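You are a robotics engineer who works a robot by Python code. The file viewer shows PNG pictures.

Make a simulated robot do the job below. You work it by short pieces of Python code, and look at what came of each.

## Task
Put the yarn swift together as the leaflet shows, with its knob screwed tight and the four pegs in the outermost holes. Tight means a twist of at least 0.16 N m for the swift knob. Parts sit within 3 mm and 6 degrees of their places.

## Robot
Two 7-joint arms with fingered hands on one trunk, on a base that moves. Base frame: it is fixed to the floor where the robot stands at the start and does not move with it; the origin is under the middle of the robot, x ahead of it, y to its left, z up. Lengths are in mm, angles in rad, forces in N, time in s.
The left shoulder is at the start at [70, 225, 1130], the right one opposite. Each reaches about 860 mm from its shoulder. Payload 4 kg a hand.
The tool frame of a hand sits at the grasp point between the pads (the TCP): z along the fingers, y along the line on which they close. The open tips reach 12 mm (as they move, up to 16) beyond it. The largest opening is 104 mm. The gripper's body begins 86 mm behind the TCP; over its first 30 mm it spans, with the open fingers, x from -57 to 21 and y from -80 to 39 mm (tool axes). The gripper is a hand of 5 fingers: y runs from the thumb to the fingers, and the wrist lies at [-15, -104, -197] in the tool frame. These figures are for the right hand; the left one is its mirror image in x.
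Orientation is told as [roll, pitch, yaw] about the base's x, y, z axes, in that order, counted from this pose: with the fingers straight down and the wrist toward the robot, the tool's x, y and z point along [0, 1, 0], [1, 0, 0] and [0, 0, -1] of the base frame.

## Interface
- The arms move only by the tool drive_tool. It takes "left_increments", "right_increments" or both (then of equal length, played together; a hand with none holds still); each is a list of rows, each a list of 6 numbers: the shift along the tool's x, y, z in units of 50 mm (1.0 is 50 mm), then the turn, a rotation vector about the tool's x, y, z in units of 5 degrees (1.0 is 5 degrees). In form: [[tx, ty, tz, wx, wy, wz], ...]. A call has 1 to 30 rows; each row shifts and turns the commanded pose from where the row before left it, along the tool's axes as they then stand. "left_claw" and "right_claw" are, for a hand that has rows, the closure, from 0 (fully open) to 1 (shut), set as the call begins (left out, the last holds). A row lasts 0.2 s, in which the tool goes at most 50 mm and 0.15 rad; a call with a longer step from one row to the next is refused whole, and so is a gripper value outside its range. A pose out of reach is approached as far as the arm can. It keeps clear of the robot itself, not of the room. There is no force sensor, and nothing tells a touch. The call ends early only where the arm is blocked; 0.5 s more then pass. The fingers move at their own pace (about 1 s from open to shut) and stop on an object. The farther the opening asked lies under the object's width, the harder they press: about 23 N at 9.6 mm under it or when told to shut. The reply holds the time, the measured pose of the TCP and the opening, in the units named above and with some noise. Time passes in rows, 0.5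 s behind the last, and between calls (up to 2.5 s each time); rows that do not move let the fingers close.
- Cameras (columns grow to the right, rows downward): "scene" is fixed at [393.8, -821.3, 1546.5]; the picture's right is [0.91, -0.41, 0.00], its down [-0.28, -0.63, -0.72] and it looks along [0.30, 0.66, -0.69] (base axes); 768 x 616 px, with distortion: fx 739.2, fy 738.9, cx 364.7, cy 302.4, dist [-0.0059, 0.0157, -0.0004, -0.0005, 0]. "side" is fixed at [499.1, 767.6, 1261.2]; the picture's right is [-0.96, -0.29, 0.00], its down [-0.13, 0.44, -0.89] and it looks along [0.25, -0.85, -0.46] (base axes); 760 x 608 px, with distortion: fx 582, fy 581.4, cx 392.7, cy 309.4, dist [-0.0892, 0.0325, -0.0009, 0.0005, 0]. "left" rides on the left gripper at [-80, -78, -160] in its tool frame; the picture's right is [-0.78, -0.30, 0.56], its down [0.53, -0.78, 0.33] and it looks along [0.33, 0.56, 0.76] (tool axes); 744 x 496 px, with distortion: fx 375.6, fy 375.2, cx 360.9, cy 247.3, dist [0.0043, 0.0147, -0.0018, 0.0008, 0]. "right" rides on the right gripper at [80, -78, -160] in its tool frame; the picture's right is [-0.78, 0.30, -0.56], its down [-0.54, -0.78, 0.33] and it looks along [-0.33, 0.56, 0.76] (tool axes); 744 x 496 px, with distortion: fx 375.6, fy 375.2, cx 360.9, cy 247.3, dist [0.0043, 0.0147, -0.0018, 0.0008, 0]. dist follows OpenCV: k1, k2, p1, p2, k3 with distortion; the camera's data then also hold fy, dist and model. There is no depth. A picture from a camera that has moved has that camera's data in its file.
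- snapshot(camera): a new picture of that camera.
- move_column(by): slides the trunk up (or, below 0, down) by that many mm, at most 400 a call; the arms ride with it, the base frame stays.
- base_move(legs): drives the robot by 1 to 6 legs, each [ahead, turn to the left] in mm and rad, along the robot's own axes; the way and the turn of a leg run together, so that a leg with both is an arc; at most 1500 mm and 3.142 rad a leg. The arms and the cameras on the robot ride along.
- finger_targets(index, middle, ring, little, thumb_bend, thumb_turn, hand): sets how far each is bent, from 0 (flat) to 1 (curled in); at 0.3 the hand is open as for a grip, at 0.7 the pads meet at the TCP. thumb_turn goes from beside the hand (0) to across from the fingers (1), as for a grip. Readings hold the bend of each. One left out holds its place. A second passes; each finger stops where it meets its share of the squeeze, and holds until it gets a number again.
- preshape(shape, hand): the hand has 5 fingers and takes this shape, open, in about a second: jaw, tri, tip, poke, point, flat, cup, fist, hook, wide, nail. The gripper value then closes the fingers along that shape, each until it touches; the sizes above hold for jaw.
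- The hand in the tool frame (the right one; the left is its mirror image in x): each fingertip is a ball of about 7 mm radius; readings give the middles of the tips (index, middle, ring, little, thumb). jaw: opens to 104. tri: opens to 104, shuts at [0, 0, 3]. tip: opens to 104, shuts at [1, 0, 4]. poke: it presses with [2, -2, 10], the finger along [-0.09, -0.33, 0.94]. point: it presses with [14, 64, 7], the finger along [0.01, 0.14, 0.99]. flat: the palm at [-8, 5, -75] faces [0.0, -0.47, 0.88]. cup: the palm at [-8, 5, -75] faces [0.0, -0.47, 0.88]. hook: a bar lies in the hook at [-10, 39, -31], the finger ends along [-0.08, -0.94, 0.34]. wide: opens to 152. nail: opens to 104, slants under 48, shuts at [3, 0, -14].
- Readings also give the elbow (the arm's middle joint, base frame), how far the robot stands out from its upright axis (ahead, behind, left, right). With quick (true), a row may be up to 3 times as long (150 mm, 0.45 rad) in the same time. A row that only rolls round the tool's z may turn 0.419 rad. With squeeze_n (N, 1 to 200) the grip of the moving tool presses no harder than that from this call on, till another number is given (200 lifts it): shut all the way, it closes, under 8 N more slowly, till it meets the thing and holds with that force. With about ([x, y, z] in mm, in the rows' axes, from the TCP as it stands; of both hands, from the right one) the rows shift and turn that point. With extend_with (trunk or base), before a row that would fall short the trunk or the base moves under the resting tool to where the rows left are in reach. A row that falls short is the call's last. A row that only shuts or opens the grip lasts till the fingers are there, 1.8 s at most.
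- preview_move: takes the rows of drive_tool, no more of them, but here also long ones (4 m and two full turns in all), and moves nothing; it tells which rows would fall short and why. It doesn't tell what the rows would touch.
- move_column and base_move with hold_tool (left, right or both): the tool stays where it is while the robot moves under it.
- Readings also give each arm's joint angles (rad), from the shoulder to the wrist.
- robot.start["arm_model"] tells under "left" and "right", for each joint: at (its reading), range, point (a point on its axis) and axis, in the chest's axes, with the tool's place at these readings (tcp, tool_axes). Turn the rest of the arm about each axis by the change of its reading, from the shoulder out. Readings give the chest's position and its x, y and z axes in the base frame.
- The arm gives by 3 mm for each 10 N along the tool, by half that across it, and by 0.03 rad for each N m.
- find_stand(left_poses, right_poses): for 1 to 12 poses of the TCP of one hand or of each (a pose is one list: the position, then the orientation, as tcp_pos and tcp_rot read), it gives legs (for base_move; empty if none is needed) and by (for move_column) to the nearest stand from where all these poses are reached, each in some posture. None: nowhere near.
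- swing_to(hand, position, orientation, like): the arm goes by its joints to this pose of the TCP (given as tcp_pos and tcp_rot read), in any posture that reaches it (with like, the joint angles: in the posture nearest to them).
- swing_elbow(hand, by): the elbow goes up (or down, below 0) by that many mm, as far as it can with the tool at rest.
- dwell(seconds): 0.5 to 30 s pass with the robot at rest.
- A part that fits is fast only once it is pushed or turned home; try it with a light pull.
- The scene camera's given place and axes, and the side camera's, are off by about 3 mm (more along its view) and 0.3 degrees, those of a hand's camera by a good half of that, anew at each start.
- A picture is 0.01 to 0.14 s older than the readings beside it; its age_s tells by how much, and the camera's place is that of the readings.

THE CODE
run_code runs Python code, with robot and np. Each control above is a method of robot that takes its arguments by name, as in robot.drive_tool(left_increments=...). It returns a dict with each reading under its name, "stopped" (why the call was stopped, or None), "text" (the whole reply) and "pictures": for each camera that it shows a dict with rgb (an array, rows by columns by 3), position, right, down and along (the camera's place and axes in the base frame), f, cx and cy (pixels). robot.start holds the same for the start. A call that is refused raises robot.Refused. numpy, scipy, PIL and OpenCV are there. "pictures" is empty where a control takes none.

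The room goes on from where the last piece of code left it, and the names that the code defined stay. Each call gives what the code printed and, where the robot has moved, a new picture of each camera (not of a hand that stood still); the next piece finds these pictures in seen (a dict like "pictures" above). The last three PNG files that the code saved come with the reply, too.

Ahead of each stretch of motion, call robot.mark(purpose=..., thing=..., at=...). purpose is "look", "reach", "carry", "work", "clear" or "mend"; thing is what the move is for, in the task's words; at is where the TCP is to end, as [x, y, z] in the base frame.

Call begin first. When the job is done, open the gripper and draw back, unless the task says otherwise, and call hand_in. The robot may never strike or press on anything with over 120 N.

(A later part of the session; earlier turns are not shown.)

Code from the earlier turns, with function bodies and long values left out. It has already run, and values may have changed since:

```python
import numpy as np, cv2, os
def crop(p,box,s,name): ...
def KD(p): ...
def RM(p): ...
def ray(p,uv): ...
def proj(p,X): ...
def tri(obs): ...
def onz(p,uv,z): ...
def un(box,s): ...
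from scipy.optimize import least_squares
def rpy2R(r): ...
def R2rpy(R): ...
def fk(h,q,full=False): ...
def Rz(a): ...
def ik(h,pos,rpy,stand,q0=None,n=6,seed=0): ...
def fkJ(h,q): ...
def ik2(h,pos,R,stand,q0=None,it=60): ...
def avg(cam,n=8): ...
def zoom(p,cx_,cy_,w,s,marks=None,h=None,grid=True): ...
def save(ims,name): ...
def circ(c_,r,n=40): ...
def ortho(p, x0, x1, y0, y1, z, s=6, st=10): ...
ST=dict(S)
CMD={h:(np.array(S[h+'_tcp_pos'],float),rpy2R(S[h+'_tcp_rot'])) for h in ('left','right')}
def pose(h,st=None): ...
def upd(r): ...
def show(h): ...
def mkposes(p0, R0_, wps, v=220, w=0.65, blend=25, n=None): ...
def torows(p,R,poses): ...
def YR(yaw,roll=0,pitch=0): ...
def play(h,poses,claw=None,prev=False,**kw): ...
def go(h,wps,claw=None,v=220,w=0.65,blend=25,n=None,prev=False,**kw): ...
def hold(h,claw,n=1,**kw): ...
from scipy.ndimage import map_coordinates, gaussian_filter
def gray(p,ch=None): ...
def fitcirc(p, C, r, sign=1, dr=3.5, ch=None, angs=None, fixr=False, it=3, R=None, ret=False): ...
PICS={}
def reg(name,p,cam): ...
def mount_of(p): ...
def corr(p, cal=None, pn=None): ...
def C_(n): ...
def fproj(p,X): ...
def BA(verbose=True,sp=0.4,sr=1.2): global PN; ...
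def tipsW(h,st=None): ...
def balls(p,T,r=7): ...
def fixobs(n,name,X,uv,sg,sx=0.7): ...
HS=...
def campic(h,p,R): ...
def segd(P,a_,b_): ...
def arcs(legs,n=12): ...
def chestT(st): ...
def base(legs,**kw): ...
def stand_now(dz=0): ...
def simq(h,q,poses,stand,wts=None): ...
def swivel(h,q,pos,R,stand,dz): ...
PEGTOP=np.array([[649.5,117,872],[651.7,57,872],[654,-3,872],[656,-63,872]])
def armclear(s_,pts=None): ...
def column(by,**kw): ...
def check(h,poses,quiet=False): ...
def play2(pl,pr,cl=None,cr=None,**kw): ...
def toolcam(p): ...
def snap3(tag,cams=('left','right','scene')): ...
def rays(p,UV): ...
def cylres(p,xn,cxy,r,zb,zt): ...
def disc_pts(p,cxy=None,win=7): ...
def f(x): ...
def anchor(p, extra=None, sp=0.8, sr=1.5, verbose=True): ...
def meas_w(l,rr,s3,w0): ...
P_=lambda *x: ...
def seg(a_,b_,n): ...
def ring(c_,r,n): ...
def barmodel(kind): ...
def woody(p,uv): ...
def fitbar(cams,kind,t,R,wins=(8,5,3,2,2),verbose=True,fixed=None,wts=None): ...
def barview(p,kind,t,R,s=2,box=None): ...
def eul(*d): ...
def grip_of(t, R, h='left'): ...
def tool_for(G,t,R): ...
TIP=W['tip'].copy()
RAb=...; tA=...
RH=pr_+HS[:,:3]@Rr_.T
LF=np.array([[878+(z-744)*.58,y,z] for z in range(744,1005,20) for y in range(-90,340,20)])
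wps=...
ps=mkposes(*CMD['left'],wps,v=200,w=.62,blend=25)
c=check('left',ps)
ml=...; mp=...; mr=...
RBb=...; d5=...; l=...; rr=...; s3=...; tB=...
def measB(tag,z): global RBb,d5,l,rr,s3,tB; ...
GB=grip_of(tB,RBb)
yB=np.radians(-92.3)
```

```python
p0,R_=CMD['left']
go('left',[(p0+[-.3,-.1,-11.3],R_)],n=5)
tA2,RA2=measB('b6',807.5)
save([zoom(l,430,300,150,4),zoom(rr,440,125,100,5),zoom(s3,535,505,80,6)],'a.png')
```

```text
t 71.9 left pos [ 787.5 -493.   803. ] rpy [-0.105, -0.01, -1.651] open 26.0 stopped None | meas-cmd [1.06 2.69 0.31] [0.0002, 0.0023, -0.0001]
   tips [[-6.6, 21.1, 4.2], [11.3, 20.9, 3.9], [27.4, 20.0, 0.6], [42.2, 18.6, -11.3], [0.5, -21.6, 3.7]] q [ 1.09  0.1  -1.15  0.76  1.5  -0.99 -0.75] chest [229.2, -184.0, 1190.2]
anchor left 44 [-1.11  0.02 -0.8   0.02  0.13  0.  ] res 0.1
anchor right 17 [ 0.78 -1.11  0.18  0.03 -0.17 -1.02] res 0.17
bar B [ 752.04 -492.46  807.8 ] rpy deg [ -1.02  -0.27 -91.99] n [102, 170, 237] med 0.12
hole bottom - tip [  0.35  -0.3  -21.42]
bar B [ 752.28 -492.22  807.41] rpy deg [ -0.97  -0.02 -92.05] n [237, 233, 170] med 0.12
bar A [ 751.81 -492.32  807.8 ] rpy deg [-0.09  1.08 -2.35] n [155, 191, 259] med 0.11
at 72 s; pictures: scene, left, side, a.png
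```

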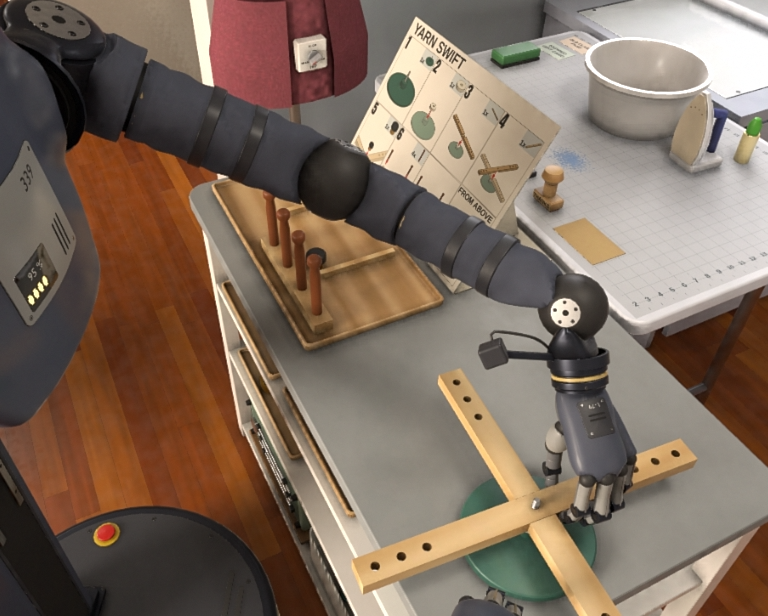

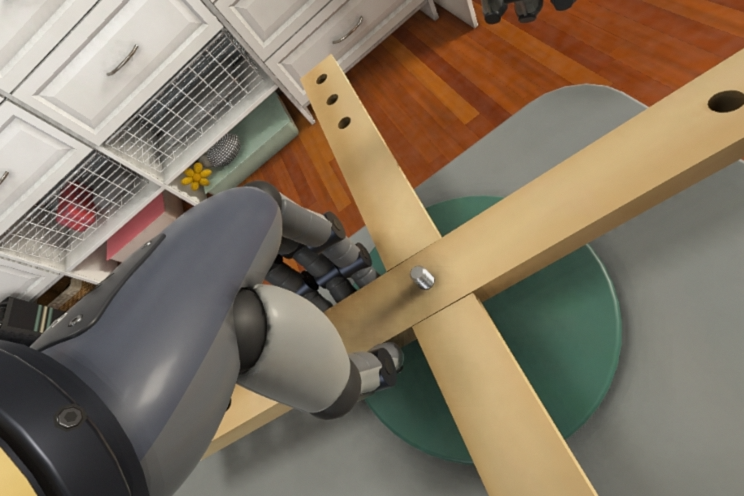

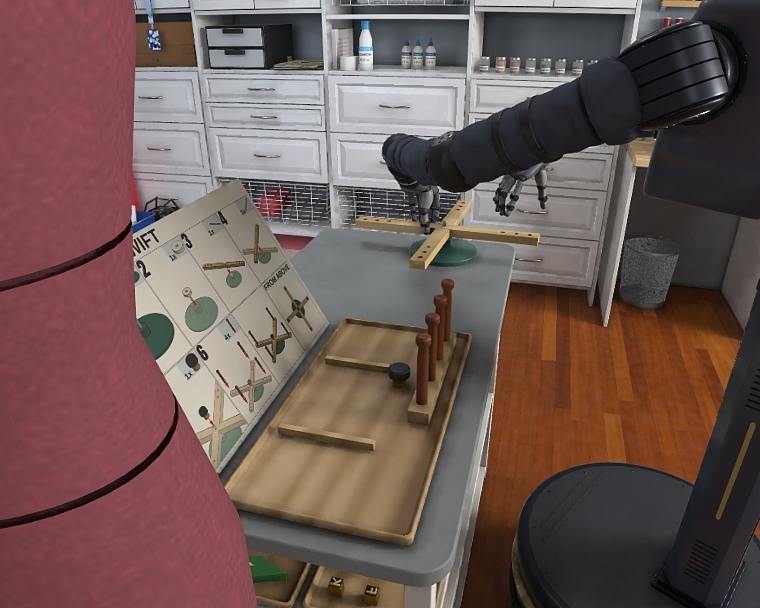

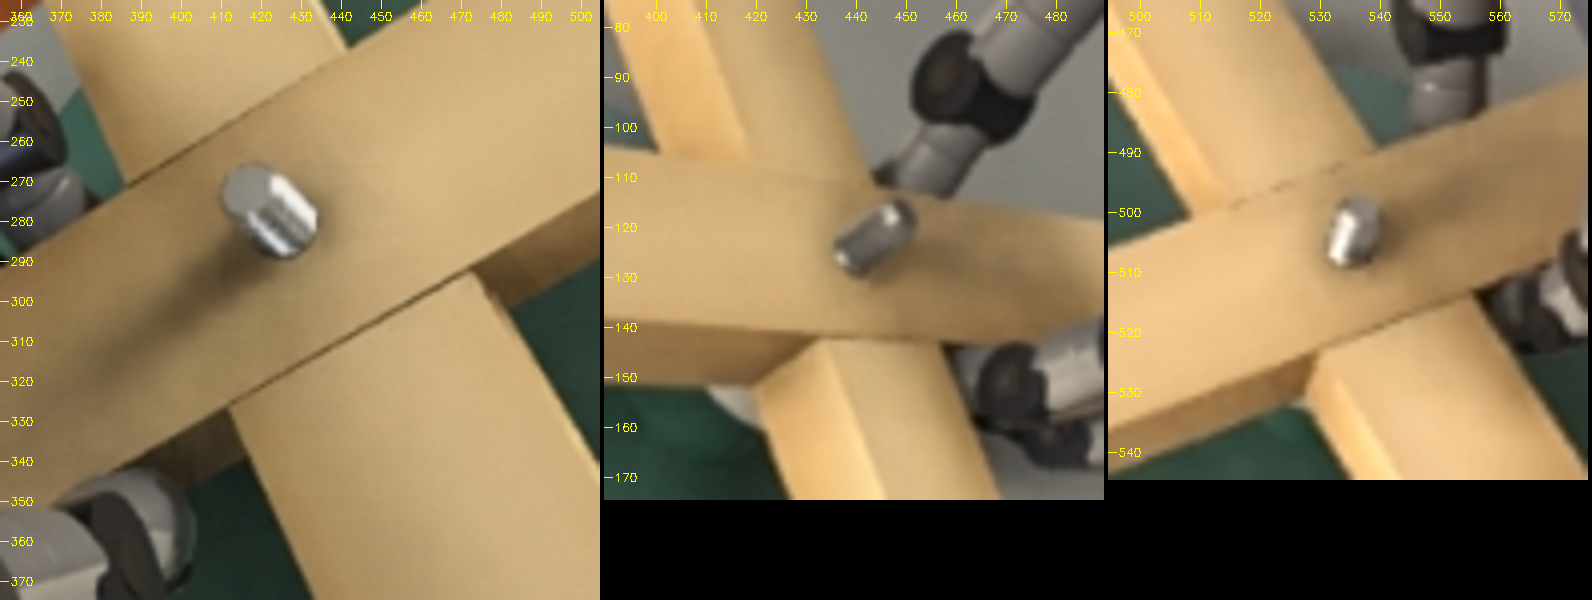

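```python
b1=corr(PICS['b1left'],None,np.r_[0.9,-1.28,-0.58,0,0,0]); sdk=corr(PICS['b2side']); sck=corr(PICS['b2scene'])
def lathe(p,C,prof,R=None,n=24):
    R=np.eye(3) if R is None else R
    return [proj(p,np.array(C)+(circ([0,0,z],r,n))@R.T) for r,z in prof]
K0,e=tri([(b1,(632,336)),(sdk,(400,367.3)),(sck,(315.3,253))]); print(K0,e)
prof=[(15,0),(17,-2),(17,-14),(10,-14),(10,-30)]
save([zoom(b1,632,340,130,5,lathe(b1,K0,prof[:2])),zoom(sdk,400,375,44,14,lathe(sdk,K0,prof))],'a.png')
save([zoom(sdk,400,375,44,14),zoom(PICS['a2left'],110,180,70,9)],'b.png')
stn=stand_now()
for h in ('left','right'):
    for y0 in ([-0.8] if h=='left' else [0.8]):
        p0=np.array([751.6,-492.3,840.]); q=simq(h,ST[h+'_joint angles'],mkposes(*CMD[h],[(p0,YR(y0))]),stn)[-1]['q']
        for sgn in (1,-1):
            ys=y0+sgn*np.arange(0,3.2,.1); o=simq(h,q,[(p0,YR(y)) for y in ys],stn)
            print(h,[(round(y,1),round(x['m'],2),round(x['err']),round(x['el'][2])) for y,x in zip(ys,o) if x['err']<3][::2])
```

```text
[699.75  56.37 774.9 ] [[-0.7, -0.7], [-0.2, -0.2], [-0.4, 0.2]]
left [(np.float64(-0.8), np.float64(0.61), 0, 1032), (np.float64(-0.6), np.float64(0.57), 0, 1027), (np.float64(-0.4), np.float64(0.51), 0, 1024), (np.float64(-0.2), np.float64(0.44), 0, 1023), (np.float64(0.0), np.float64(0.37), 0, 1024), (np.float64(0.2), np.float64(0.28), 0, 1027), (np.float64(0.4), np.float64(0.21), 0, 1034), (np.float64(0.6), np.float64(0.12), 0, 1046), (np.float64(0.8), np.float64(0.01), 0, 1068)]
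left [(np.float64(-0.8), np.float64(0.61), 0, 1032), (np.float64(-1.0), np.float64(0.65), 0, 1038), (np.float64(-1.2), np.float64(0.67), 0, 1045), (np.float64(-1.4), np.float64(0.67), 0, 1050), (np.float64(-1.6), np.float64(0.65), 0, 1053), (np.float64(-1.8), np.float64(0.61), 0, 1055), (np.float64(-2.0), np.float64(0.55), 0, 1060), (np.float64(-2.2), np.float64(0.46), 0, 1069), (np.float64(-2.4), np.float64(0.34), 0, 1086)]
right [(np.float64(0.8), np.float64(0.78), 0, 1031), (np.float64(1.0), np.float64(0.73), 0, 1037), (np.float64(1.2), np.float64(0.67), 0, 1046), (np.float64(1.4), np.float64(0.58), 0, 1059), (np.float64(1.6), np.float64(0.46), 0, 1076), (np.float64(1.8), np.float64(0.12), 1, 1113)]
right [(np.float64(0.8), np.float64(0.78), 0, 1031), (np.float64(0.6), np.float64(0.82), 0, 1027), (np.float64(0.4), np.float64(0.83), 0, 1022), (np.float64(0.2), np.float64(0.83), 0, 1015), (np.float64(0.0), np.float64(0.81), 0, 1007), (np.float64(-0.2), np.float64(0.77), 0, 999), (np.float64(-0.4), np.float64(0.65), 0, 993), (np.float64(-0.6), np.float64(0.52), 0, 988), (np.float64(-0.8), np.float64(0.4), 0, 985), (np.float64(-1.0), np.float64(0.29), 0, 985), (np.float64(-1.2), np.float64(0.2), 0, 987), (np.float64(-1.4), np.float64(0.11), 0, 992), (np.float64(-1.6), np.float64(0.05), 0, 1000), (np.float64(-1.8), np.float64(0.01), 0, 1013), (np.float64(-2.2), np.float64(0.01), 0, 1059)]
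at 72 s; pictures: a.png, b.png
```

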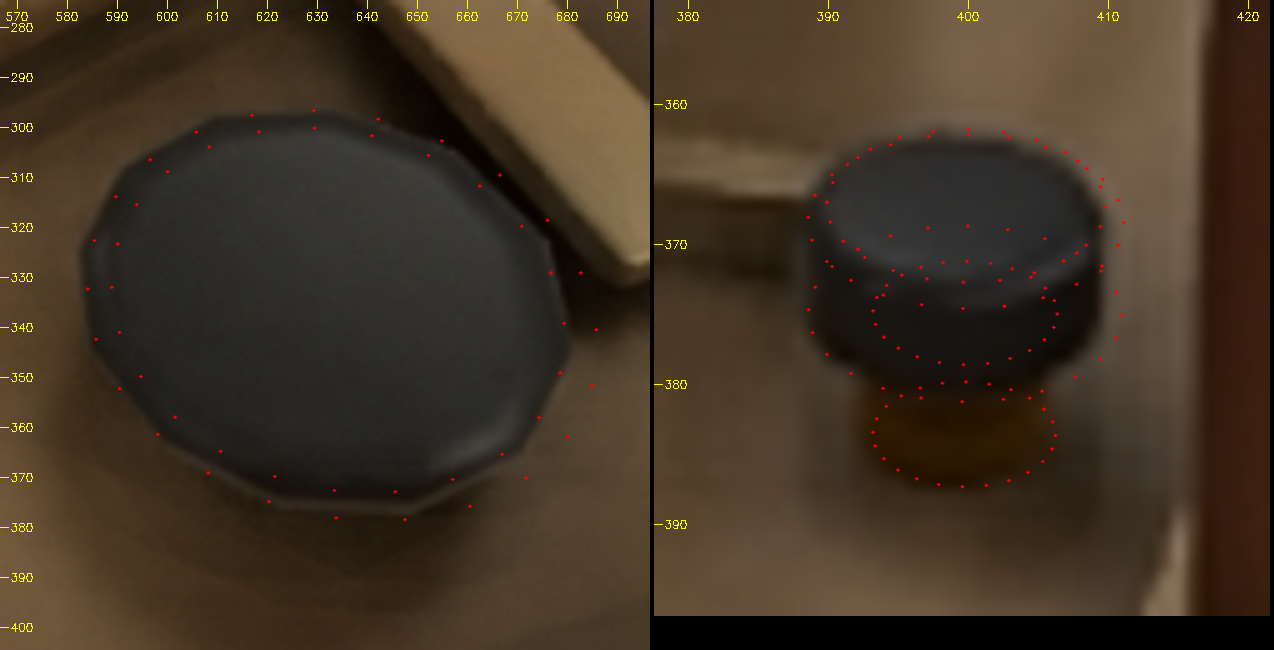

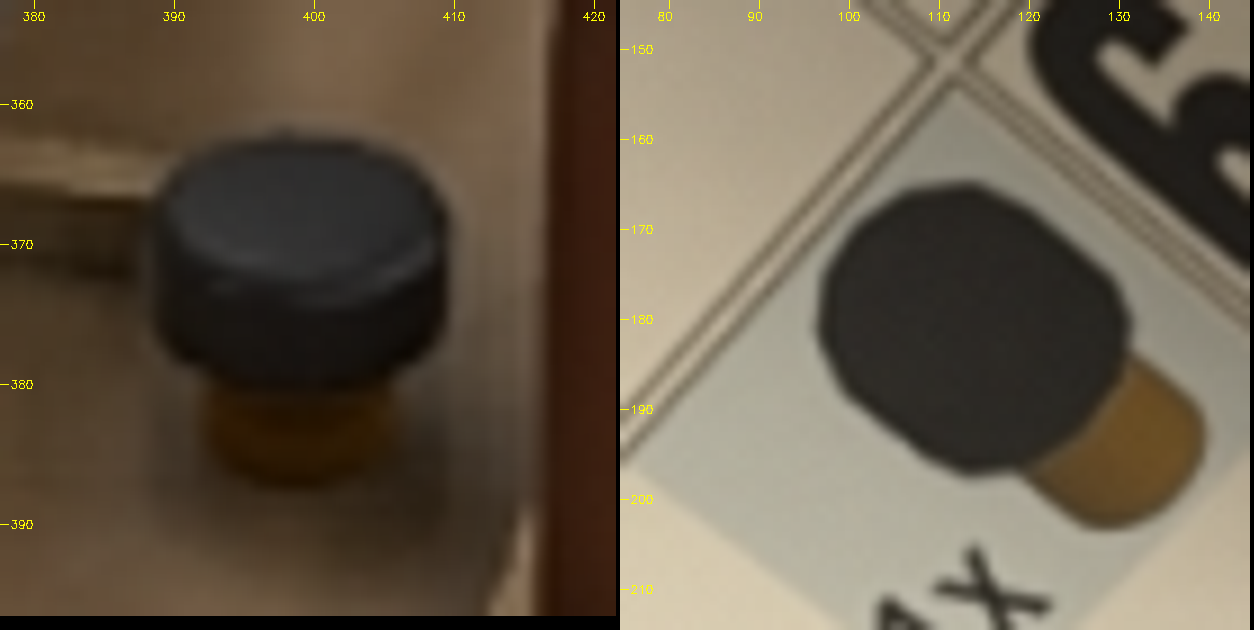

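```python
p0,R_=CMD['left']
robot.mark(purpose='clear',thing='cross bar',at=[787,-495,845])
play('left',[(p0,R_),(p0,R_),(p0+[0,0,5],R_),(p0+[0,0,20],R_),(p0+[0,0,42],R_)],claw=0.54)
KN=np.array([700.5,57.1,775.]); RK=YR(-1.6)
pk=KN-RK@[2.5,0.7,0]+[0,0,-2.2]
ps=mkposes(*CMD['left'],[((780,-450,885),YR(-1.62)),((715,40,885),RK),(pk+[-.5,-1.5,45],RK)],v=240,blend=30); c=check('left',ps)
check('left',ps+mkposes(*ps[-1],[(pk,RK)]))
if c['err']<1 and c['cl']>95:
    robot.mark(purpose='reach',thing='swift knob',at=pk.round().tolist())
    play('left',ps)
    l,rr,s3,d5=snap3('k1',('left','right','scene','side')); rr=anchor(PICS['k1right'])
    tA,RAb=fitbar([rr,s3,d5],'A',tA,RAb,wins=(4,3,2,2)); tB,RBb=fitbar([rr,s3,d5],'B',tB,RBb,wins=(4,3,2,2))
    uv=proj(l,KN); save([zoom(l,*uv,110,6,lathe(l,KN,[(14.5,0),(16.3,-2),(16.3,-14),(10,-30)]))],'a.png')
```

```text
t 74.2 left pos [ 787.1 -492.3  843.5] rpy [-0.105, -0.01, -1.651] open 45.9 stopped None | meas-cmd [ 0.66  3.39 -1.19] [0.0002, 0.0023, -0.0001]
   tips [[-5.9, 31.0, 3.5], [11.0, 30.8, 3.5], [26.9, 31.2, 1.0], [43.0, 32.2, -12.1], [0.6, -32.6, 3.0]] q [ 1.13  0.15 -1.14  0.87  1.48 -1.05 -0.65] chest [229.0, -184.0, 1190.2]
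check left 16 {'err': 0.03, 'm': 0.46, 'cl': 163.38, 'elz': 1057.47} end el [ 522.8   288.05 1222.37] [ 0.64  1.74 -1.37  1.89  2.4  -0.64 -1.64]
check left 19 {'err': 0.03, 'm': 0.42, 'cl': 126.66, 'elz': 1057.47} end el [ 539.92  281.75 1195.99] [ 0.62  1.65 -1.43  1.8   2.45 -0.59 -1.74]
t 78.5 left pos [699.5  59.2 816.8] rpy [0.0, 0.001, -1.604] open 46.1 stopped None | meas-cmd [ 1.98  2.83 -1.  ] [0.001, -0.0, -0.004]
   tips [[-5.9, 31.0, 3.5], [11.0, 30.8, 3.5], [26.9, 31.2, 1.0], [43.0, 32.2, -12.1], [0.6, -32.6, 3.0]] q [ 0.63  1.74 -1.35  1.88  2.41 -0.65 -1.65] chest [229.1, -184.0, 1191.5]
anchor right 15 [ 0.7  -1.07  0.14 -0.01 -0.12 -0.96] res 0.1
bar A [ 752.02 -492.17  807.06] rpy deg [ 0.04  1.33 -2.46] n [82, 191, 245] med 0.12
bar B [ 751.79 -491.79  806.83] rpy deg [ -0.11  -0.13 -92.3 ] n [271, 280, 149] med 0.12
at 79 s; pictures: scene, left, side, a.png
```

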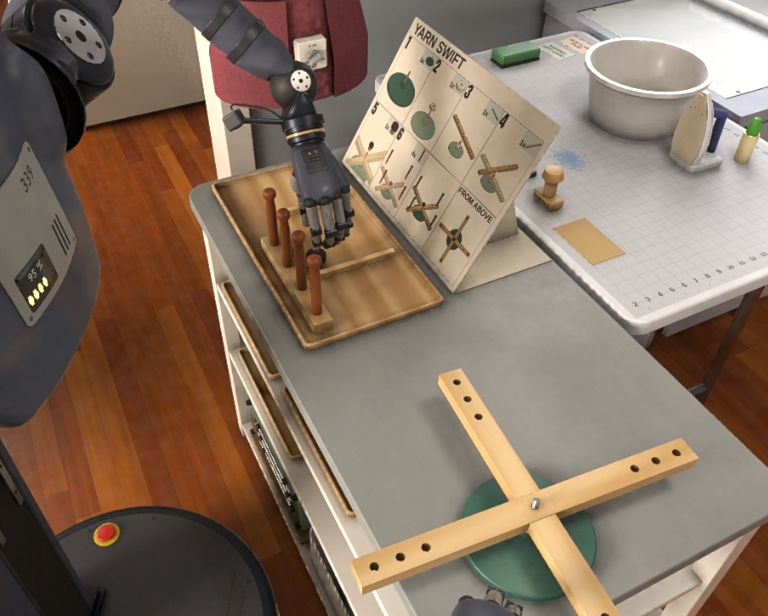

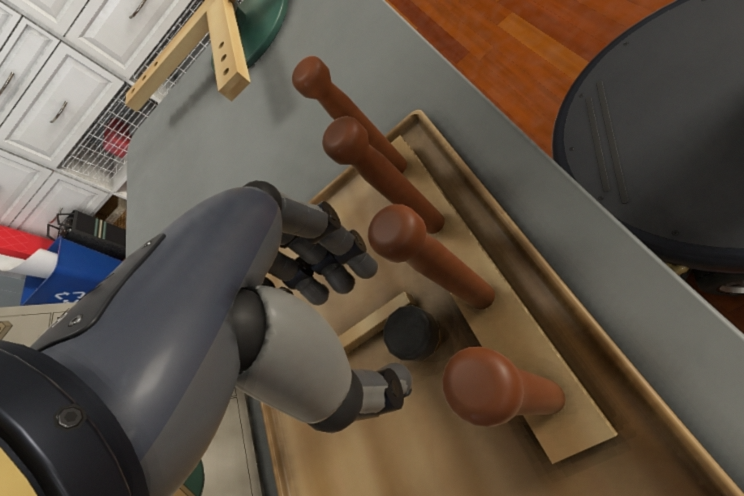

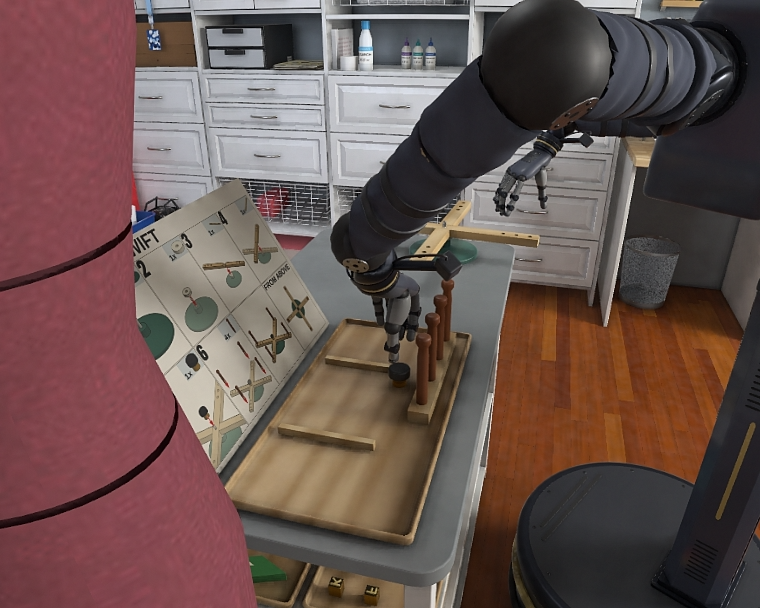

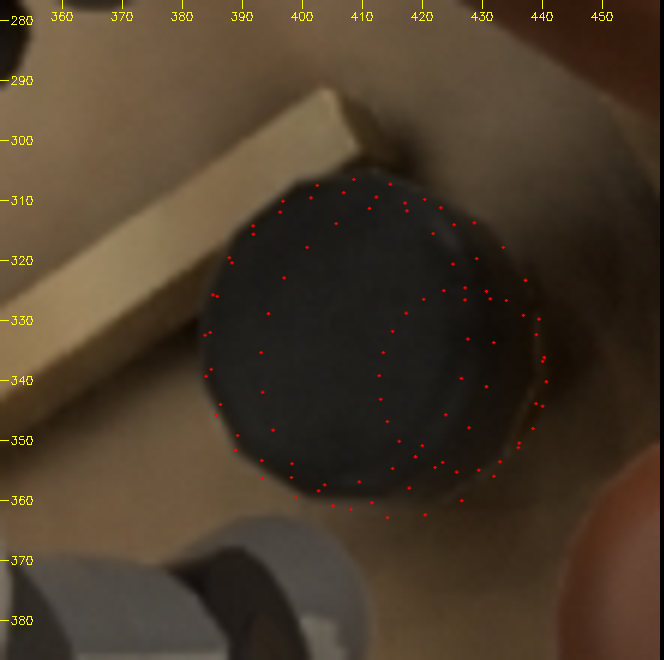

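```python
Kc=onz(l,proj(l,KN-[0,0,2])+[-.3,-2.],773); tp,tR=toolcam(PICS['k1left']); rel=tR.T@(Kc-tp); print(Kc,tp,rel)
p0,R_=CMD['left']; pg=p0+R_@(rel-[2.5,0.7,0]); pg[2]=p0[2]-(tp[2]-773.0); print(pg)
go('left',[(pg,RK)],v=80)
l0_=corr(reg('k2left',robot.snapshot(camera='left')['pictures']['left'],'left'))
hold('left',0.82,n=2,squeeze_n=16)
l1_=corr(reg('k3left',robot.snapshot(camera='left')['pictures']['left'],'left'))
robot.mark(purpose='carry',thing='swift knob',at=[752,-492,845])
go('left',[(pg+[0,0,50],RK)],v=90)
l,s3,d5=snap3('k4',('left','scene','side'))
save([zoom(x,370,320,110,4) for x in (l0_,l1_,l)],'a.png'); save([zoom(d5,400,350,60,10),zoom(s3,318,235,60,10)],'b.png')
```

```text
[700.15  55.92 773.  ] [698.04  57.5  816.18] [ 2.25  1.55 43.18]
[697.25  55.53 774.62]
t 79.9 left pos [698.1  57.2 772.6] rpy [0.0, 0.001, -1.604] open 46.1 stopped None | meas-cmd [ 0.85  1.67 -2.02] [0.001, -0.0, -0.004]
   tips [[-5.9, 31.0, 3.5], [11.0, 30.8, 3.5], [26.9, 31.2, 1.0], [43.0, 32.2, -12.1], [0.6, -32.6, 3.0]] q [ 0.6   1.64 -1.41  1.8   2.44 -0.59 -1.74] chest [229.1, -184.0, 1191.5]
t 81.2 left pos [698.   57.1 772.6] rpy [0.0, 0.001, -1.606] open 27.6 stopped None | meas-cmd [ 0.75  1.57 -2.02] [0.001, -0.0, -0.006]
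   tips [[-6.2, 20.5, 4.2], [11.0, 21.8, 3.4], [26.3, 15.7, 0.2], [43.1, 18.9, -12.1], [0.3, -18.6, 2.2]] q [ 0.6   1.64 -1.41  1.8   2.44 -0.59 -1.74] chest [229.2, -184.0, 1191.5]
t 82.5 left pos [697.5  58.  823.7] rpy [0.0, 0.001, -1.606] open 27.5 stopped None | meas-cmd [ 0.25  2.47 -0.92] [0.001, -0.0, -0.006]
   tips [[-6.0, 19.4, 4.2], [11.0, 21.8, 3.4], [26.3, 15.7, 0.2], [43.1, 18.9, -12.1], [0.3, -18.6, 2.2]] q [ 0.62  1.76 -1.34  1.9   2.41 -0.66 -1.64] chest [229.2, -184.0, 1191.5]
at 83 s; pictures: scene, left, side, a.png, b.png
```

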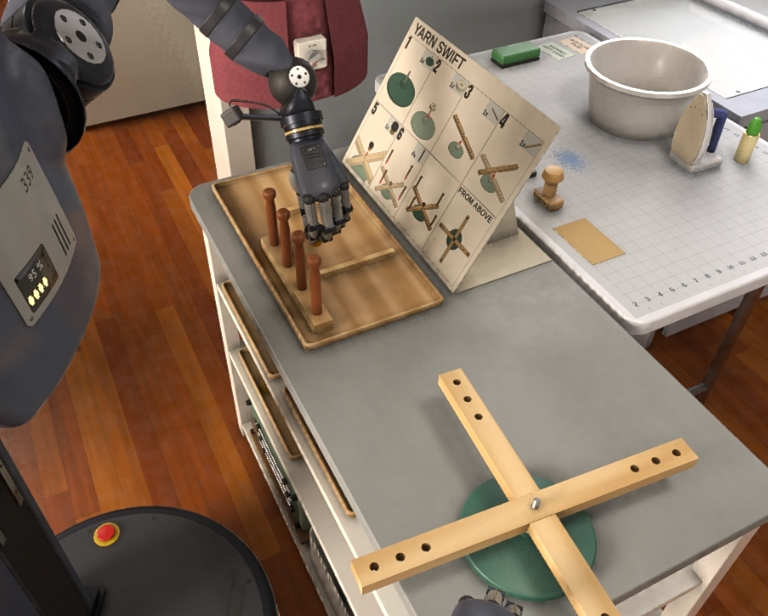

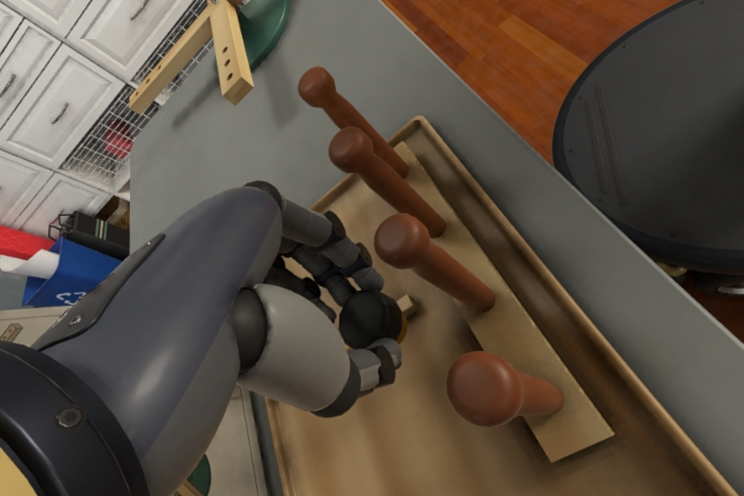

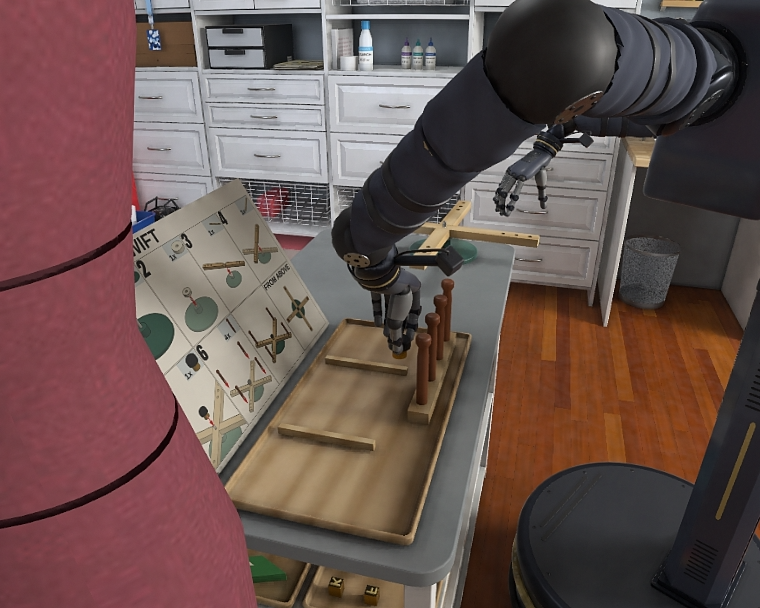

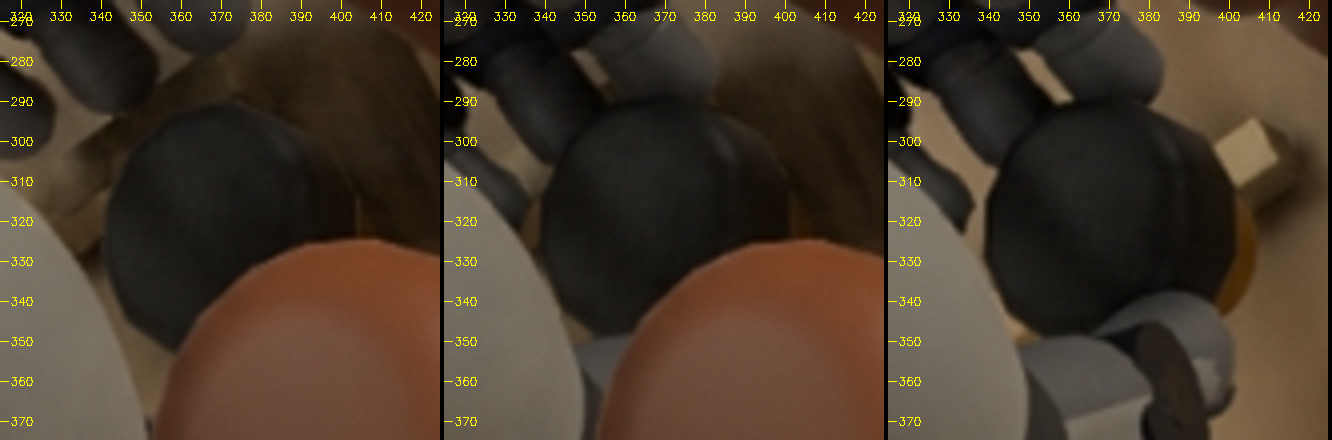

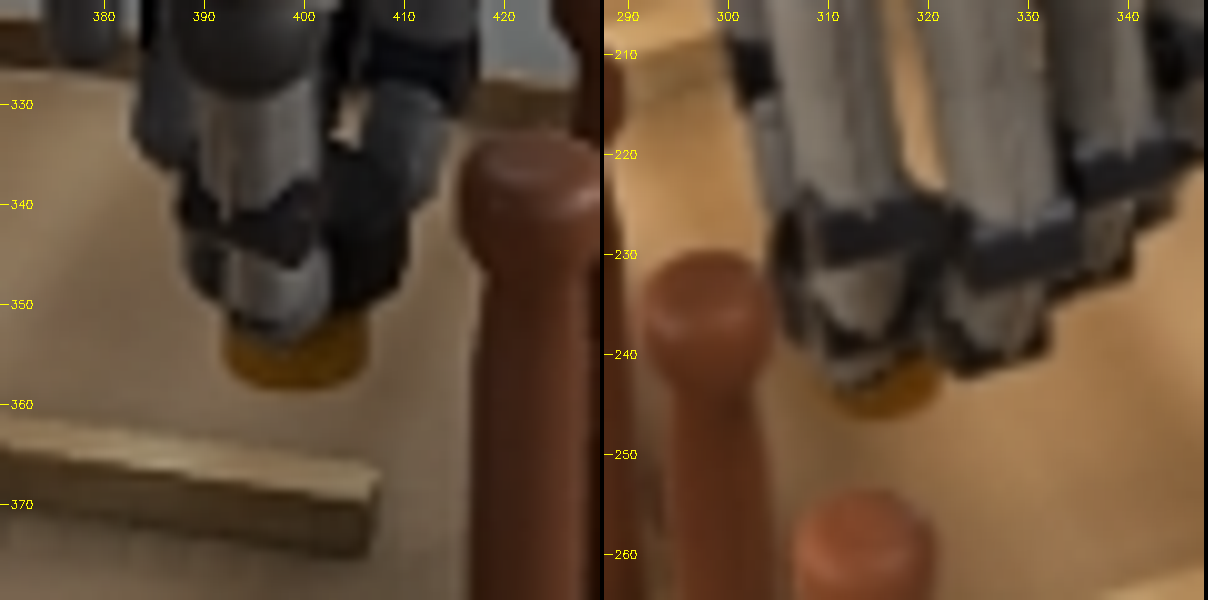

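```python
RS=YR(0.4); ph=np.r_[TIP[:2],862]-RS@[3.2,1.2,0]+[-.3,-1.3,1.2]
ps=mkposes(*CMD['left'],[((712,45,895),YR(-1.55)),((735,-150,900),YR(-1.0)),((748,-470,890),YR(.3)),(ph,RS)],v=240,w=.68,blend=30); c=check('left',ps)
if c['err']<1 and c['cl']>95 and c['m']>.08:
    play('left',ps)
    l,rr,s3,d5=snap3('k5',('left','right','scene','side')); l=anchor(PICS['k5left']); rr=anchor(PICS['k5right'])
    save([zoom(l,390,325,130,6,[proj(l,TIP)],h=110),zoom(rr,470,100,90,7,[proj(rr,TIP)])],'a.png'); save([zoom(d5,443,210,50,12),zoom(s3,540,490,70,9)],'b.png')
```

```text
check left 18 {'err': 0.03, 'm': 0.07, 'cl': 118.78, 'elz': 988.64} end el [ 594.81 -219.45 1029.59] [ 1.   -0.23 -1.03  0.97  0.08 -1.85  1.69]
at 83 s; pictures: none, as the robot has not moved
```

```python
best=None
for yf in (0.4,0.25):
  for y1,y2 in [(-1.0,yf-.1),(-1.5,-.6),(-1.3,-.3),(-.6,yf-.1)]:
    RS=YR(yf); ph=np.r_[TIP[:2],862]-RS@[3.2,1.2,0]+[-.3,-1.3,1.2]
    ps=mkposes(*CMD['left'],[((712,45,895),YR(-1.55)),((735,-150,900),YR(y1)),((748,-470,890),YR(y2)),(ph,RS)],v=240,w=.68,blend=30)
    o=simq('left',ST['left_joint angles'],ps,stand_now()); i=int(np.argmin([x['m'] for x in o]))
    o2=simq('left',o[-1]['q'],[(ph-[0,0,20],YR(y)) for y in np.arange(yf,-2.5,-.1)],stand_now())
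    print(yf,y1,y2,len(ps),round(o[i]['m'],2),i,o[i]['q'],o[-1]['q'],round(min(armclear(x) for x in o)),[round(yf-.1*k,1) for k,x in enumerate(o2) if x['m']>.1 and x['err']<1][-1])
```

```text
0.4 -1.0 0.30000000000000004 18 0.07 15 [ 0.96 -0.08 -1.04  1.28  0.12 -1.94  1.59] [ 1.   -0.23 -1.03  0.97  0.08 -1.85  1.69] 119 -2.4
0.4 -1.5 -0.6 22 0.16 21 [ 1.01 -0.23 -1.05  0.97  0.11 -1.85  1.71] [ 1.01 -0.23 -1.05  0.97  0.11 -1.85  1.71] 144 -2.4
0.4 -1.3 -0.3 21 0.16 20 [ 1.01 -0.23 -1.04  0.97  0.09 -1.85  1.7 ] [ 1.01 -0.23 -1.04  0.97  0.09 -1.85  1.7 ] 133 -2.4
0.4 -0.6 0.30000000000000004 18 0.05 14 [ 0.9   0.11 -1.04  1.58  0.16 -1.96  1.49] [ 1.   -0.23 -1.03  0.97  0.08 -1.85  1.7 ] 115 -2.4
0.25 -1.0 0.15 17 0.13 14 [ 0.95 -0.02 -1.05  1.36  0.15 -1.87  1.49] [ 0.98 -0.17 -1.06  1.07  0.1  -1.8   1.59] 119 -2.5
0.25 -1.5 -0.6 21 0.21 20 [ 1.   -0.17 -1.08  1.07  0.13 -1.8   1.61] [ 1.   -0.17 -1.08  1.07  0.13 -1.8   1.61] 144 -2.5
0.25 -1.3 -0.3 20 0.2 19 [ 0.99 -0.17 -1.07  1.07  0.11 -1.8   1.6 ] [ 0.99 -0.17 -1.07  1.07  0.11 -1.8   1.6 ] 134 -2.5
0.25 -0.6 0.15 18 0.12 14 [ 0.9   0.15 -1.05  1.63  0.2  -1.89  1.41] [ 0.98 -0.17 -1.06  1.07  0.1  -1.8   1.59] 117 -2.5
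at 83 s; pictures: none, as the robot has not moved
```

```python
RS=YR(0.35); ph=np.r_[TIP[:2],862]-RS@[3.2,1.2,0]+[-.3,-1.3,1.2]
ps=mkposes(*CMD['left'],[((712,45,895),YR(-1.55)),((735,-150,900),YR(-1.25)),((748,-470,890),YR(-.1)),(ph,RS)],v=240,w=.68,blend=30); c=check('left',ps)
if c['err']<1 and c['cl']>95 and c['m']>.08:
    play('left',ps)
    l,rr,s3,d5=snap3('k5',('left','right','scene','side')); l=anchor(PICS['k5left']); rr=anchor(PICS['k5right'])
    save([zoom(l,390,325,130,6,[proj(l,TIP)],h=110),zoom(rr,470,100,90,7,[proj(rr,TIP)])],'a.png'); save([zoom(d5,443,210,50,12),zoom(s3,540,490,70,9)],'b.png')
```

```text
check left 20 {'err': 0.02, 'm': 0.17, 'cl': 127.96, 'elz': 999.45} end el [ 598.99 -213.59 1027.56] [ 1.   -0.21 -1.05  1.    0.1  -1.83  1.67]
t 86.8 left pos [ 751.4 -495.3  864.4] rpy [0.0, -0.001, 0.346] open 25.6 stopped None | meas-cmd [0.2  1.62 1.2 ] [0.0003, -0.0009, -0.004]
   tips [[-6.0, 19.4, 4.2], [11.0, 22.4, 3.8], [26.3, 15.7, 0.2], [41.4, 18.2, -11.6], [-0.4, -18.1, 1.9]] q [ 1.11 -0.15 -1.25  1.02  0.35 -1.82  1.79] chest [229.1, -184.8, 1189.0]
anchor left 55 [ 1.78 -0.56  1.54  0.13 -0.58 -0.02] res 0.25
anchor right 23 [ 0.68 -1.14  0.1  -0.05 -0.32 -1.  ] res 0.23
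at 87 s; pictures: scene, left, side, a.png, b.png
```

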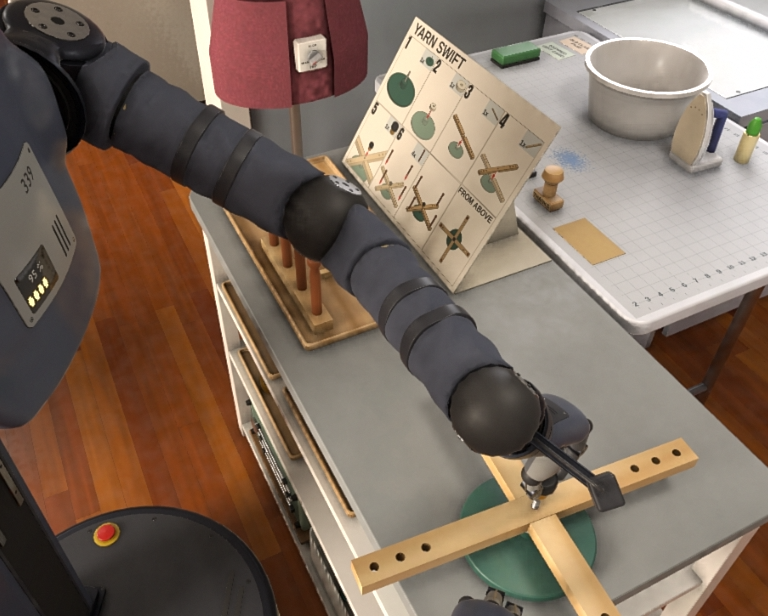

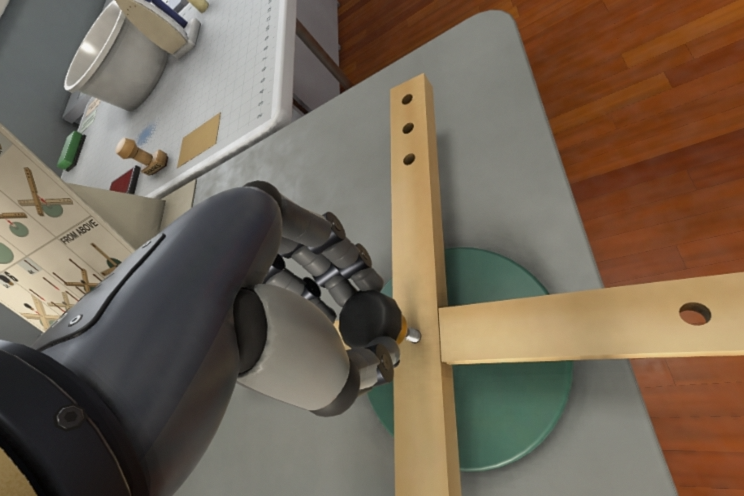

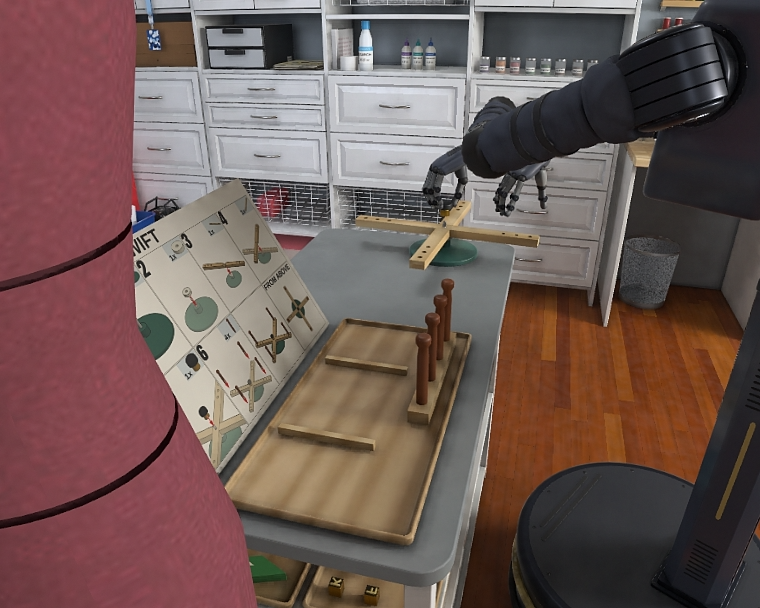

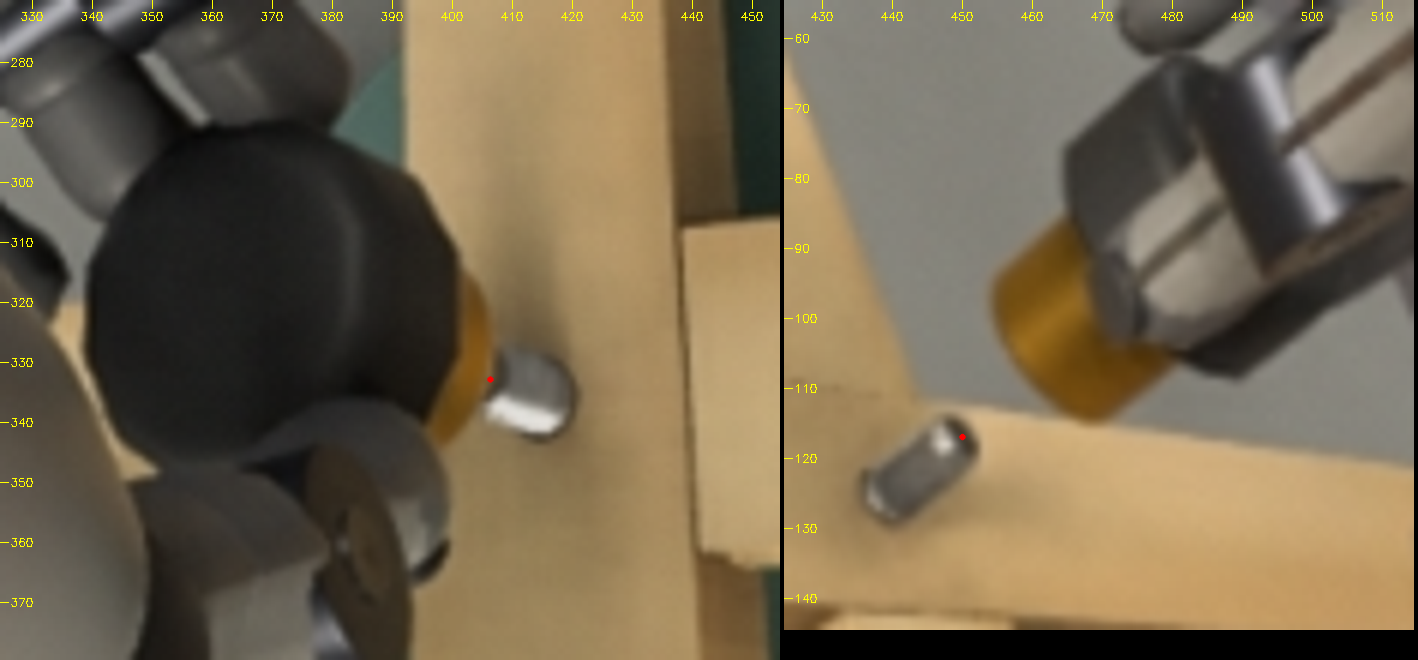

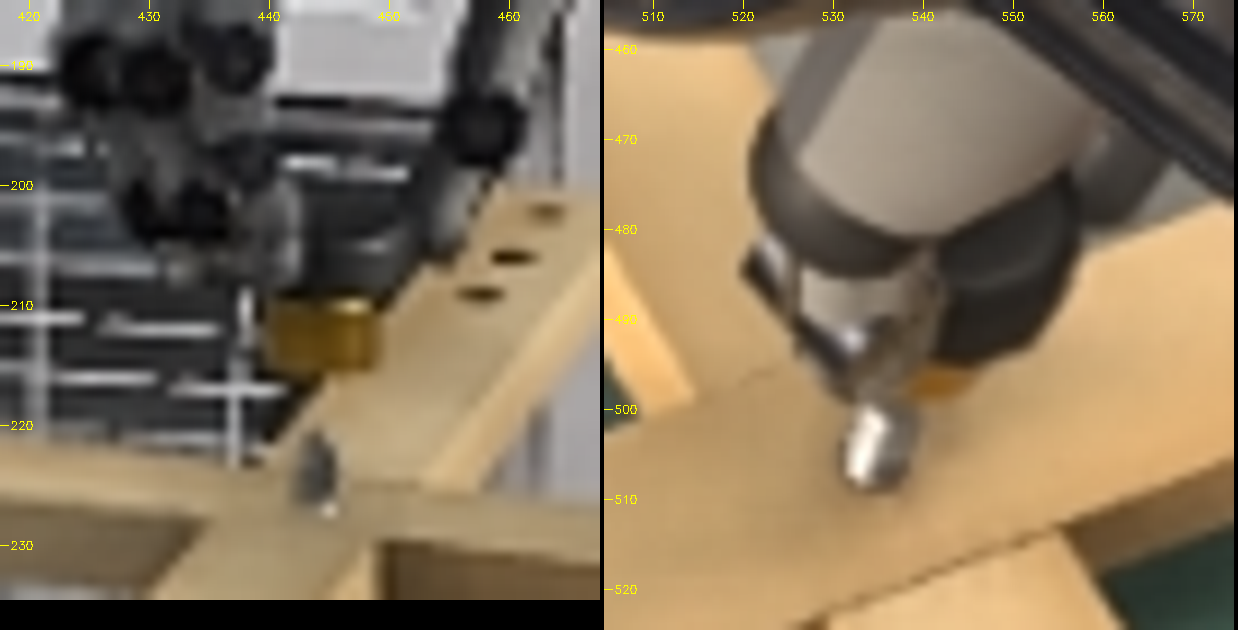

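```python
def densify(prof,step=1.0):
    prof=np.array(prof,float); out=[]
    for a_,b_ in zip(prof[:-1],prof[1:]):
        n=max(1,int(np.ceil(np.linalg.norm(b_-a_)/step))); out+=[a_+(b_-a_)*k/n for k in range(n)]
    return np.array(out+[prof[-1]])
def silh(p,prof,t,R,step=2.0):
    rings=[fproj(p,t+circ([0,0,z],max(r,.01),48)@R.T) for r,z in prof]; allp=np.vstack(rings); lo=np.floor(allp.min(0))-3; ss=8
    sz=((allp.max(0)-lo+4)*ss).astype(int); m=np.zeros((sz[1],sz[0]),np.uint8)
    for a_,b_ in zip(rings[:-1],rings[1:]): cv2.fillConvexPoly(m,cv2.convexHull(np.round((np.vstack([a_,b_])-lo)*ss).astype(np.int32)),1)
    c_=max(cv2.findContours(m,cv2.RETR_EXTERNAL,cv2.CHAIN_APPROX_NONE)[0],key=len)[:,0]/ss+lo
    c_=gaussian_filter(c_,(4,0),mode='wrap'); T=np.roll(c_,-4,0)-np.roll(c_,4,0); N=np.c_[T[:,1],-T[:,0]]; N/=np.linalg.norm(N,axis=1)[:,None]+1e-9
    if cv2.contourArea(c_.astype(np.float32),True)<0: N=-N
    k=int(step*ss); return c_[::k],N[::k]
def samp(p,uv):
    im=p.setdefault('_f',p['rgb'].astype(float)); return np.stack([map_coordinates(im[...,c_],[uv[...,1].ravel(),uv[...,0].ravel()],order=1,mode='nearest') for c_ in range(3)],-1).reshape(*uv.shape[:-1],3)
def silres(p,xn,dp,t,R):
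    Rc=np.array([p['right'],p['down'],p['along']]); d=xn@Rc@R; o=R.T@(p['position']-t); s=d[:,:2]/d[:,2:3]
    rho=np.linalg.norm(o[:2]+s[:,None,:]*(dp[:,1]-o[2])[None,:,None],axis=2)-dp[:,0]; j=rho.argmin(1); e=rho[np.arange(len(j)),j]
    v=o[:2]+s*(dp[j,1]-o[2])[:,None]; v/=np.linalg.norm(v,axis=1)[:,None]+1e-9
    return e/np.sqrt(1+((v*s).sum(1))**2)*p['f']/np.linalg.norm(p['position']-t-R@[0,0,dp[:,1].mean()])
def edgepts(p,prof,t,R,win,cls):
    C,N=silh(p,prof,t,R); H,Wd=p['rgb'].shape[:2]; ok=(C[:,0]>win+3)&(C[:,0]<Wd-win-4)&(C[:,1]>win+3)&(C[:,1]<H-win-4); C,N=C[ok],N[ok]
    if len(C)==0: return np.zeros((0,2))
    s=np.arange(-win-2,win+2.01,.1); I=samp(p,C[:,None]+s[None,:,None]*N[:,None]); G=np.linalg.norm(gaussian_filter(np.gradient(I,axis=1),(0,4,0)),axis=2)*10
    ins=cls(I); good=np.zeros_like(G,bool); good[:,20:-20]=ins[:,:-40]&~ins[:,40:]
    j=(G*good).argmax(1); i=np.arange(len(j)); jj=np.clip(j,1,len(s)-2); k=good[i,j]&(G[i,j]>5)&(G[i,jj]>=G[i,jj-1])&(G[i,jj]>=G[i,jj+1])
    return (C+s[j,None]*N)[k]
def fitlathe(cams,prof,t,R,cls,wins=(5,3,2,1.5),prior=None,verbose=True,masks=None):
    t=np.array(t,float); dp=densify(prof,.5)
    for win in wins:
        E=[edgepts(p,prof,t,R,win,cls) for p in cams]
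        if masks: E=[e[m(e)] if m else e for e,m in zip(E,masks)]
        XN=[rays(p,e) if len(e) else None for p,e in zip(cams,E)]
        def f(x):
            Rn=cv2.Rodrigues(np.r_[x[3:5]*1e-2,0])[0]@R
            return np.concatenate([silres(p,xn,dp,t+x[:3],Rn) for p,xn in zip(cams,XN) if xn is not None]+[x*.01]+([prior(t+x[:3],Rn)] if prior else []))
        s=least_squares(f,np.zeros(5),loss='cauchy',f_scale=max(.3,win/6),diff_step=None); t=t+s.x[:3]; R=cv2.Rodrigues(np.r_[s.x[3:5]*1e-2,0])[0]@R
    if verbose: print('lathe top',t,'axis tilt deg',np.degrees(R[:2,2]),'n',[len(e) for e in E],'med',np.median(np.abs(s.fun)).round(2))
    return t,R,E
def latheview(p,prof,t,R,E=None,s=7):
    C,_=silh(p,prof,t,R); lo=C.min(0)-10; hi=C.max(0)+10
    return zoom(p,*(lo+hi)/2,int(hi[0]-lo[0]),s,[(C,(0,255,0))]+([(E,(255,0,0))] if E is not None and len(E) else []),h=int(hi[1]-lo[1]))
def knobcls(I):
    mx=I.max(-1); return ((mx<72)&(mx-I.min(-1)<16))|((I[...,2]<0.36*I[...,0])&(I[...,1]>.55*I[...,0]))
KP=[(14.2,0),(16.2,-2),(16.2,-14),(14.5,-16),(10.3,-16.01),(10.3,-29.3),(9.6,-30)]
def ml(e): return ~(((e[:,0]<384)&(e[:,1]<296))|((e[:,0]<352)&(e[:,1]<308))|((e[:,1]>333)&(e[:,0]>362)&(e[:,0]<397)))
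def mr_(e): return ~((e[:,0]>481)&(e[:,1]<95))
def ms(e): return e[:,1]>209.5
tK,RKn,E=fitlathe([l,rr,d5],KP,np.r_[TIP[:2],864],np.eye(3),knobcls,masks=[ml,mr_,ms])
print('bottom - tip',tK+RKn@[0,0,-30]-TIP)
save([latheview(p,KP,tK,RKn,e) for p,e in zip([l,rr,d5],E)],'a.png')
```

```text
lathe top [ 752.3  -489.98  865.97] axis tilt deg [2.28 1.57] n [42, 44, 5] med 0.32
bottom - tip [-0.43  1.4  15.87]
at 87 s; pictures: a.png
```

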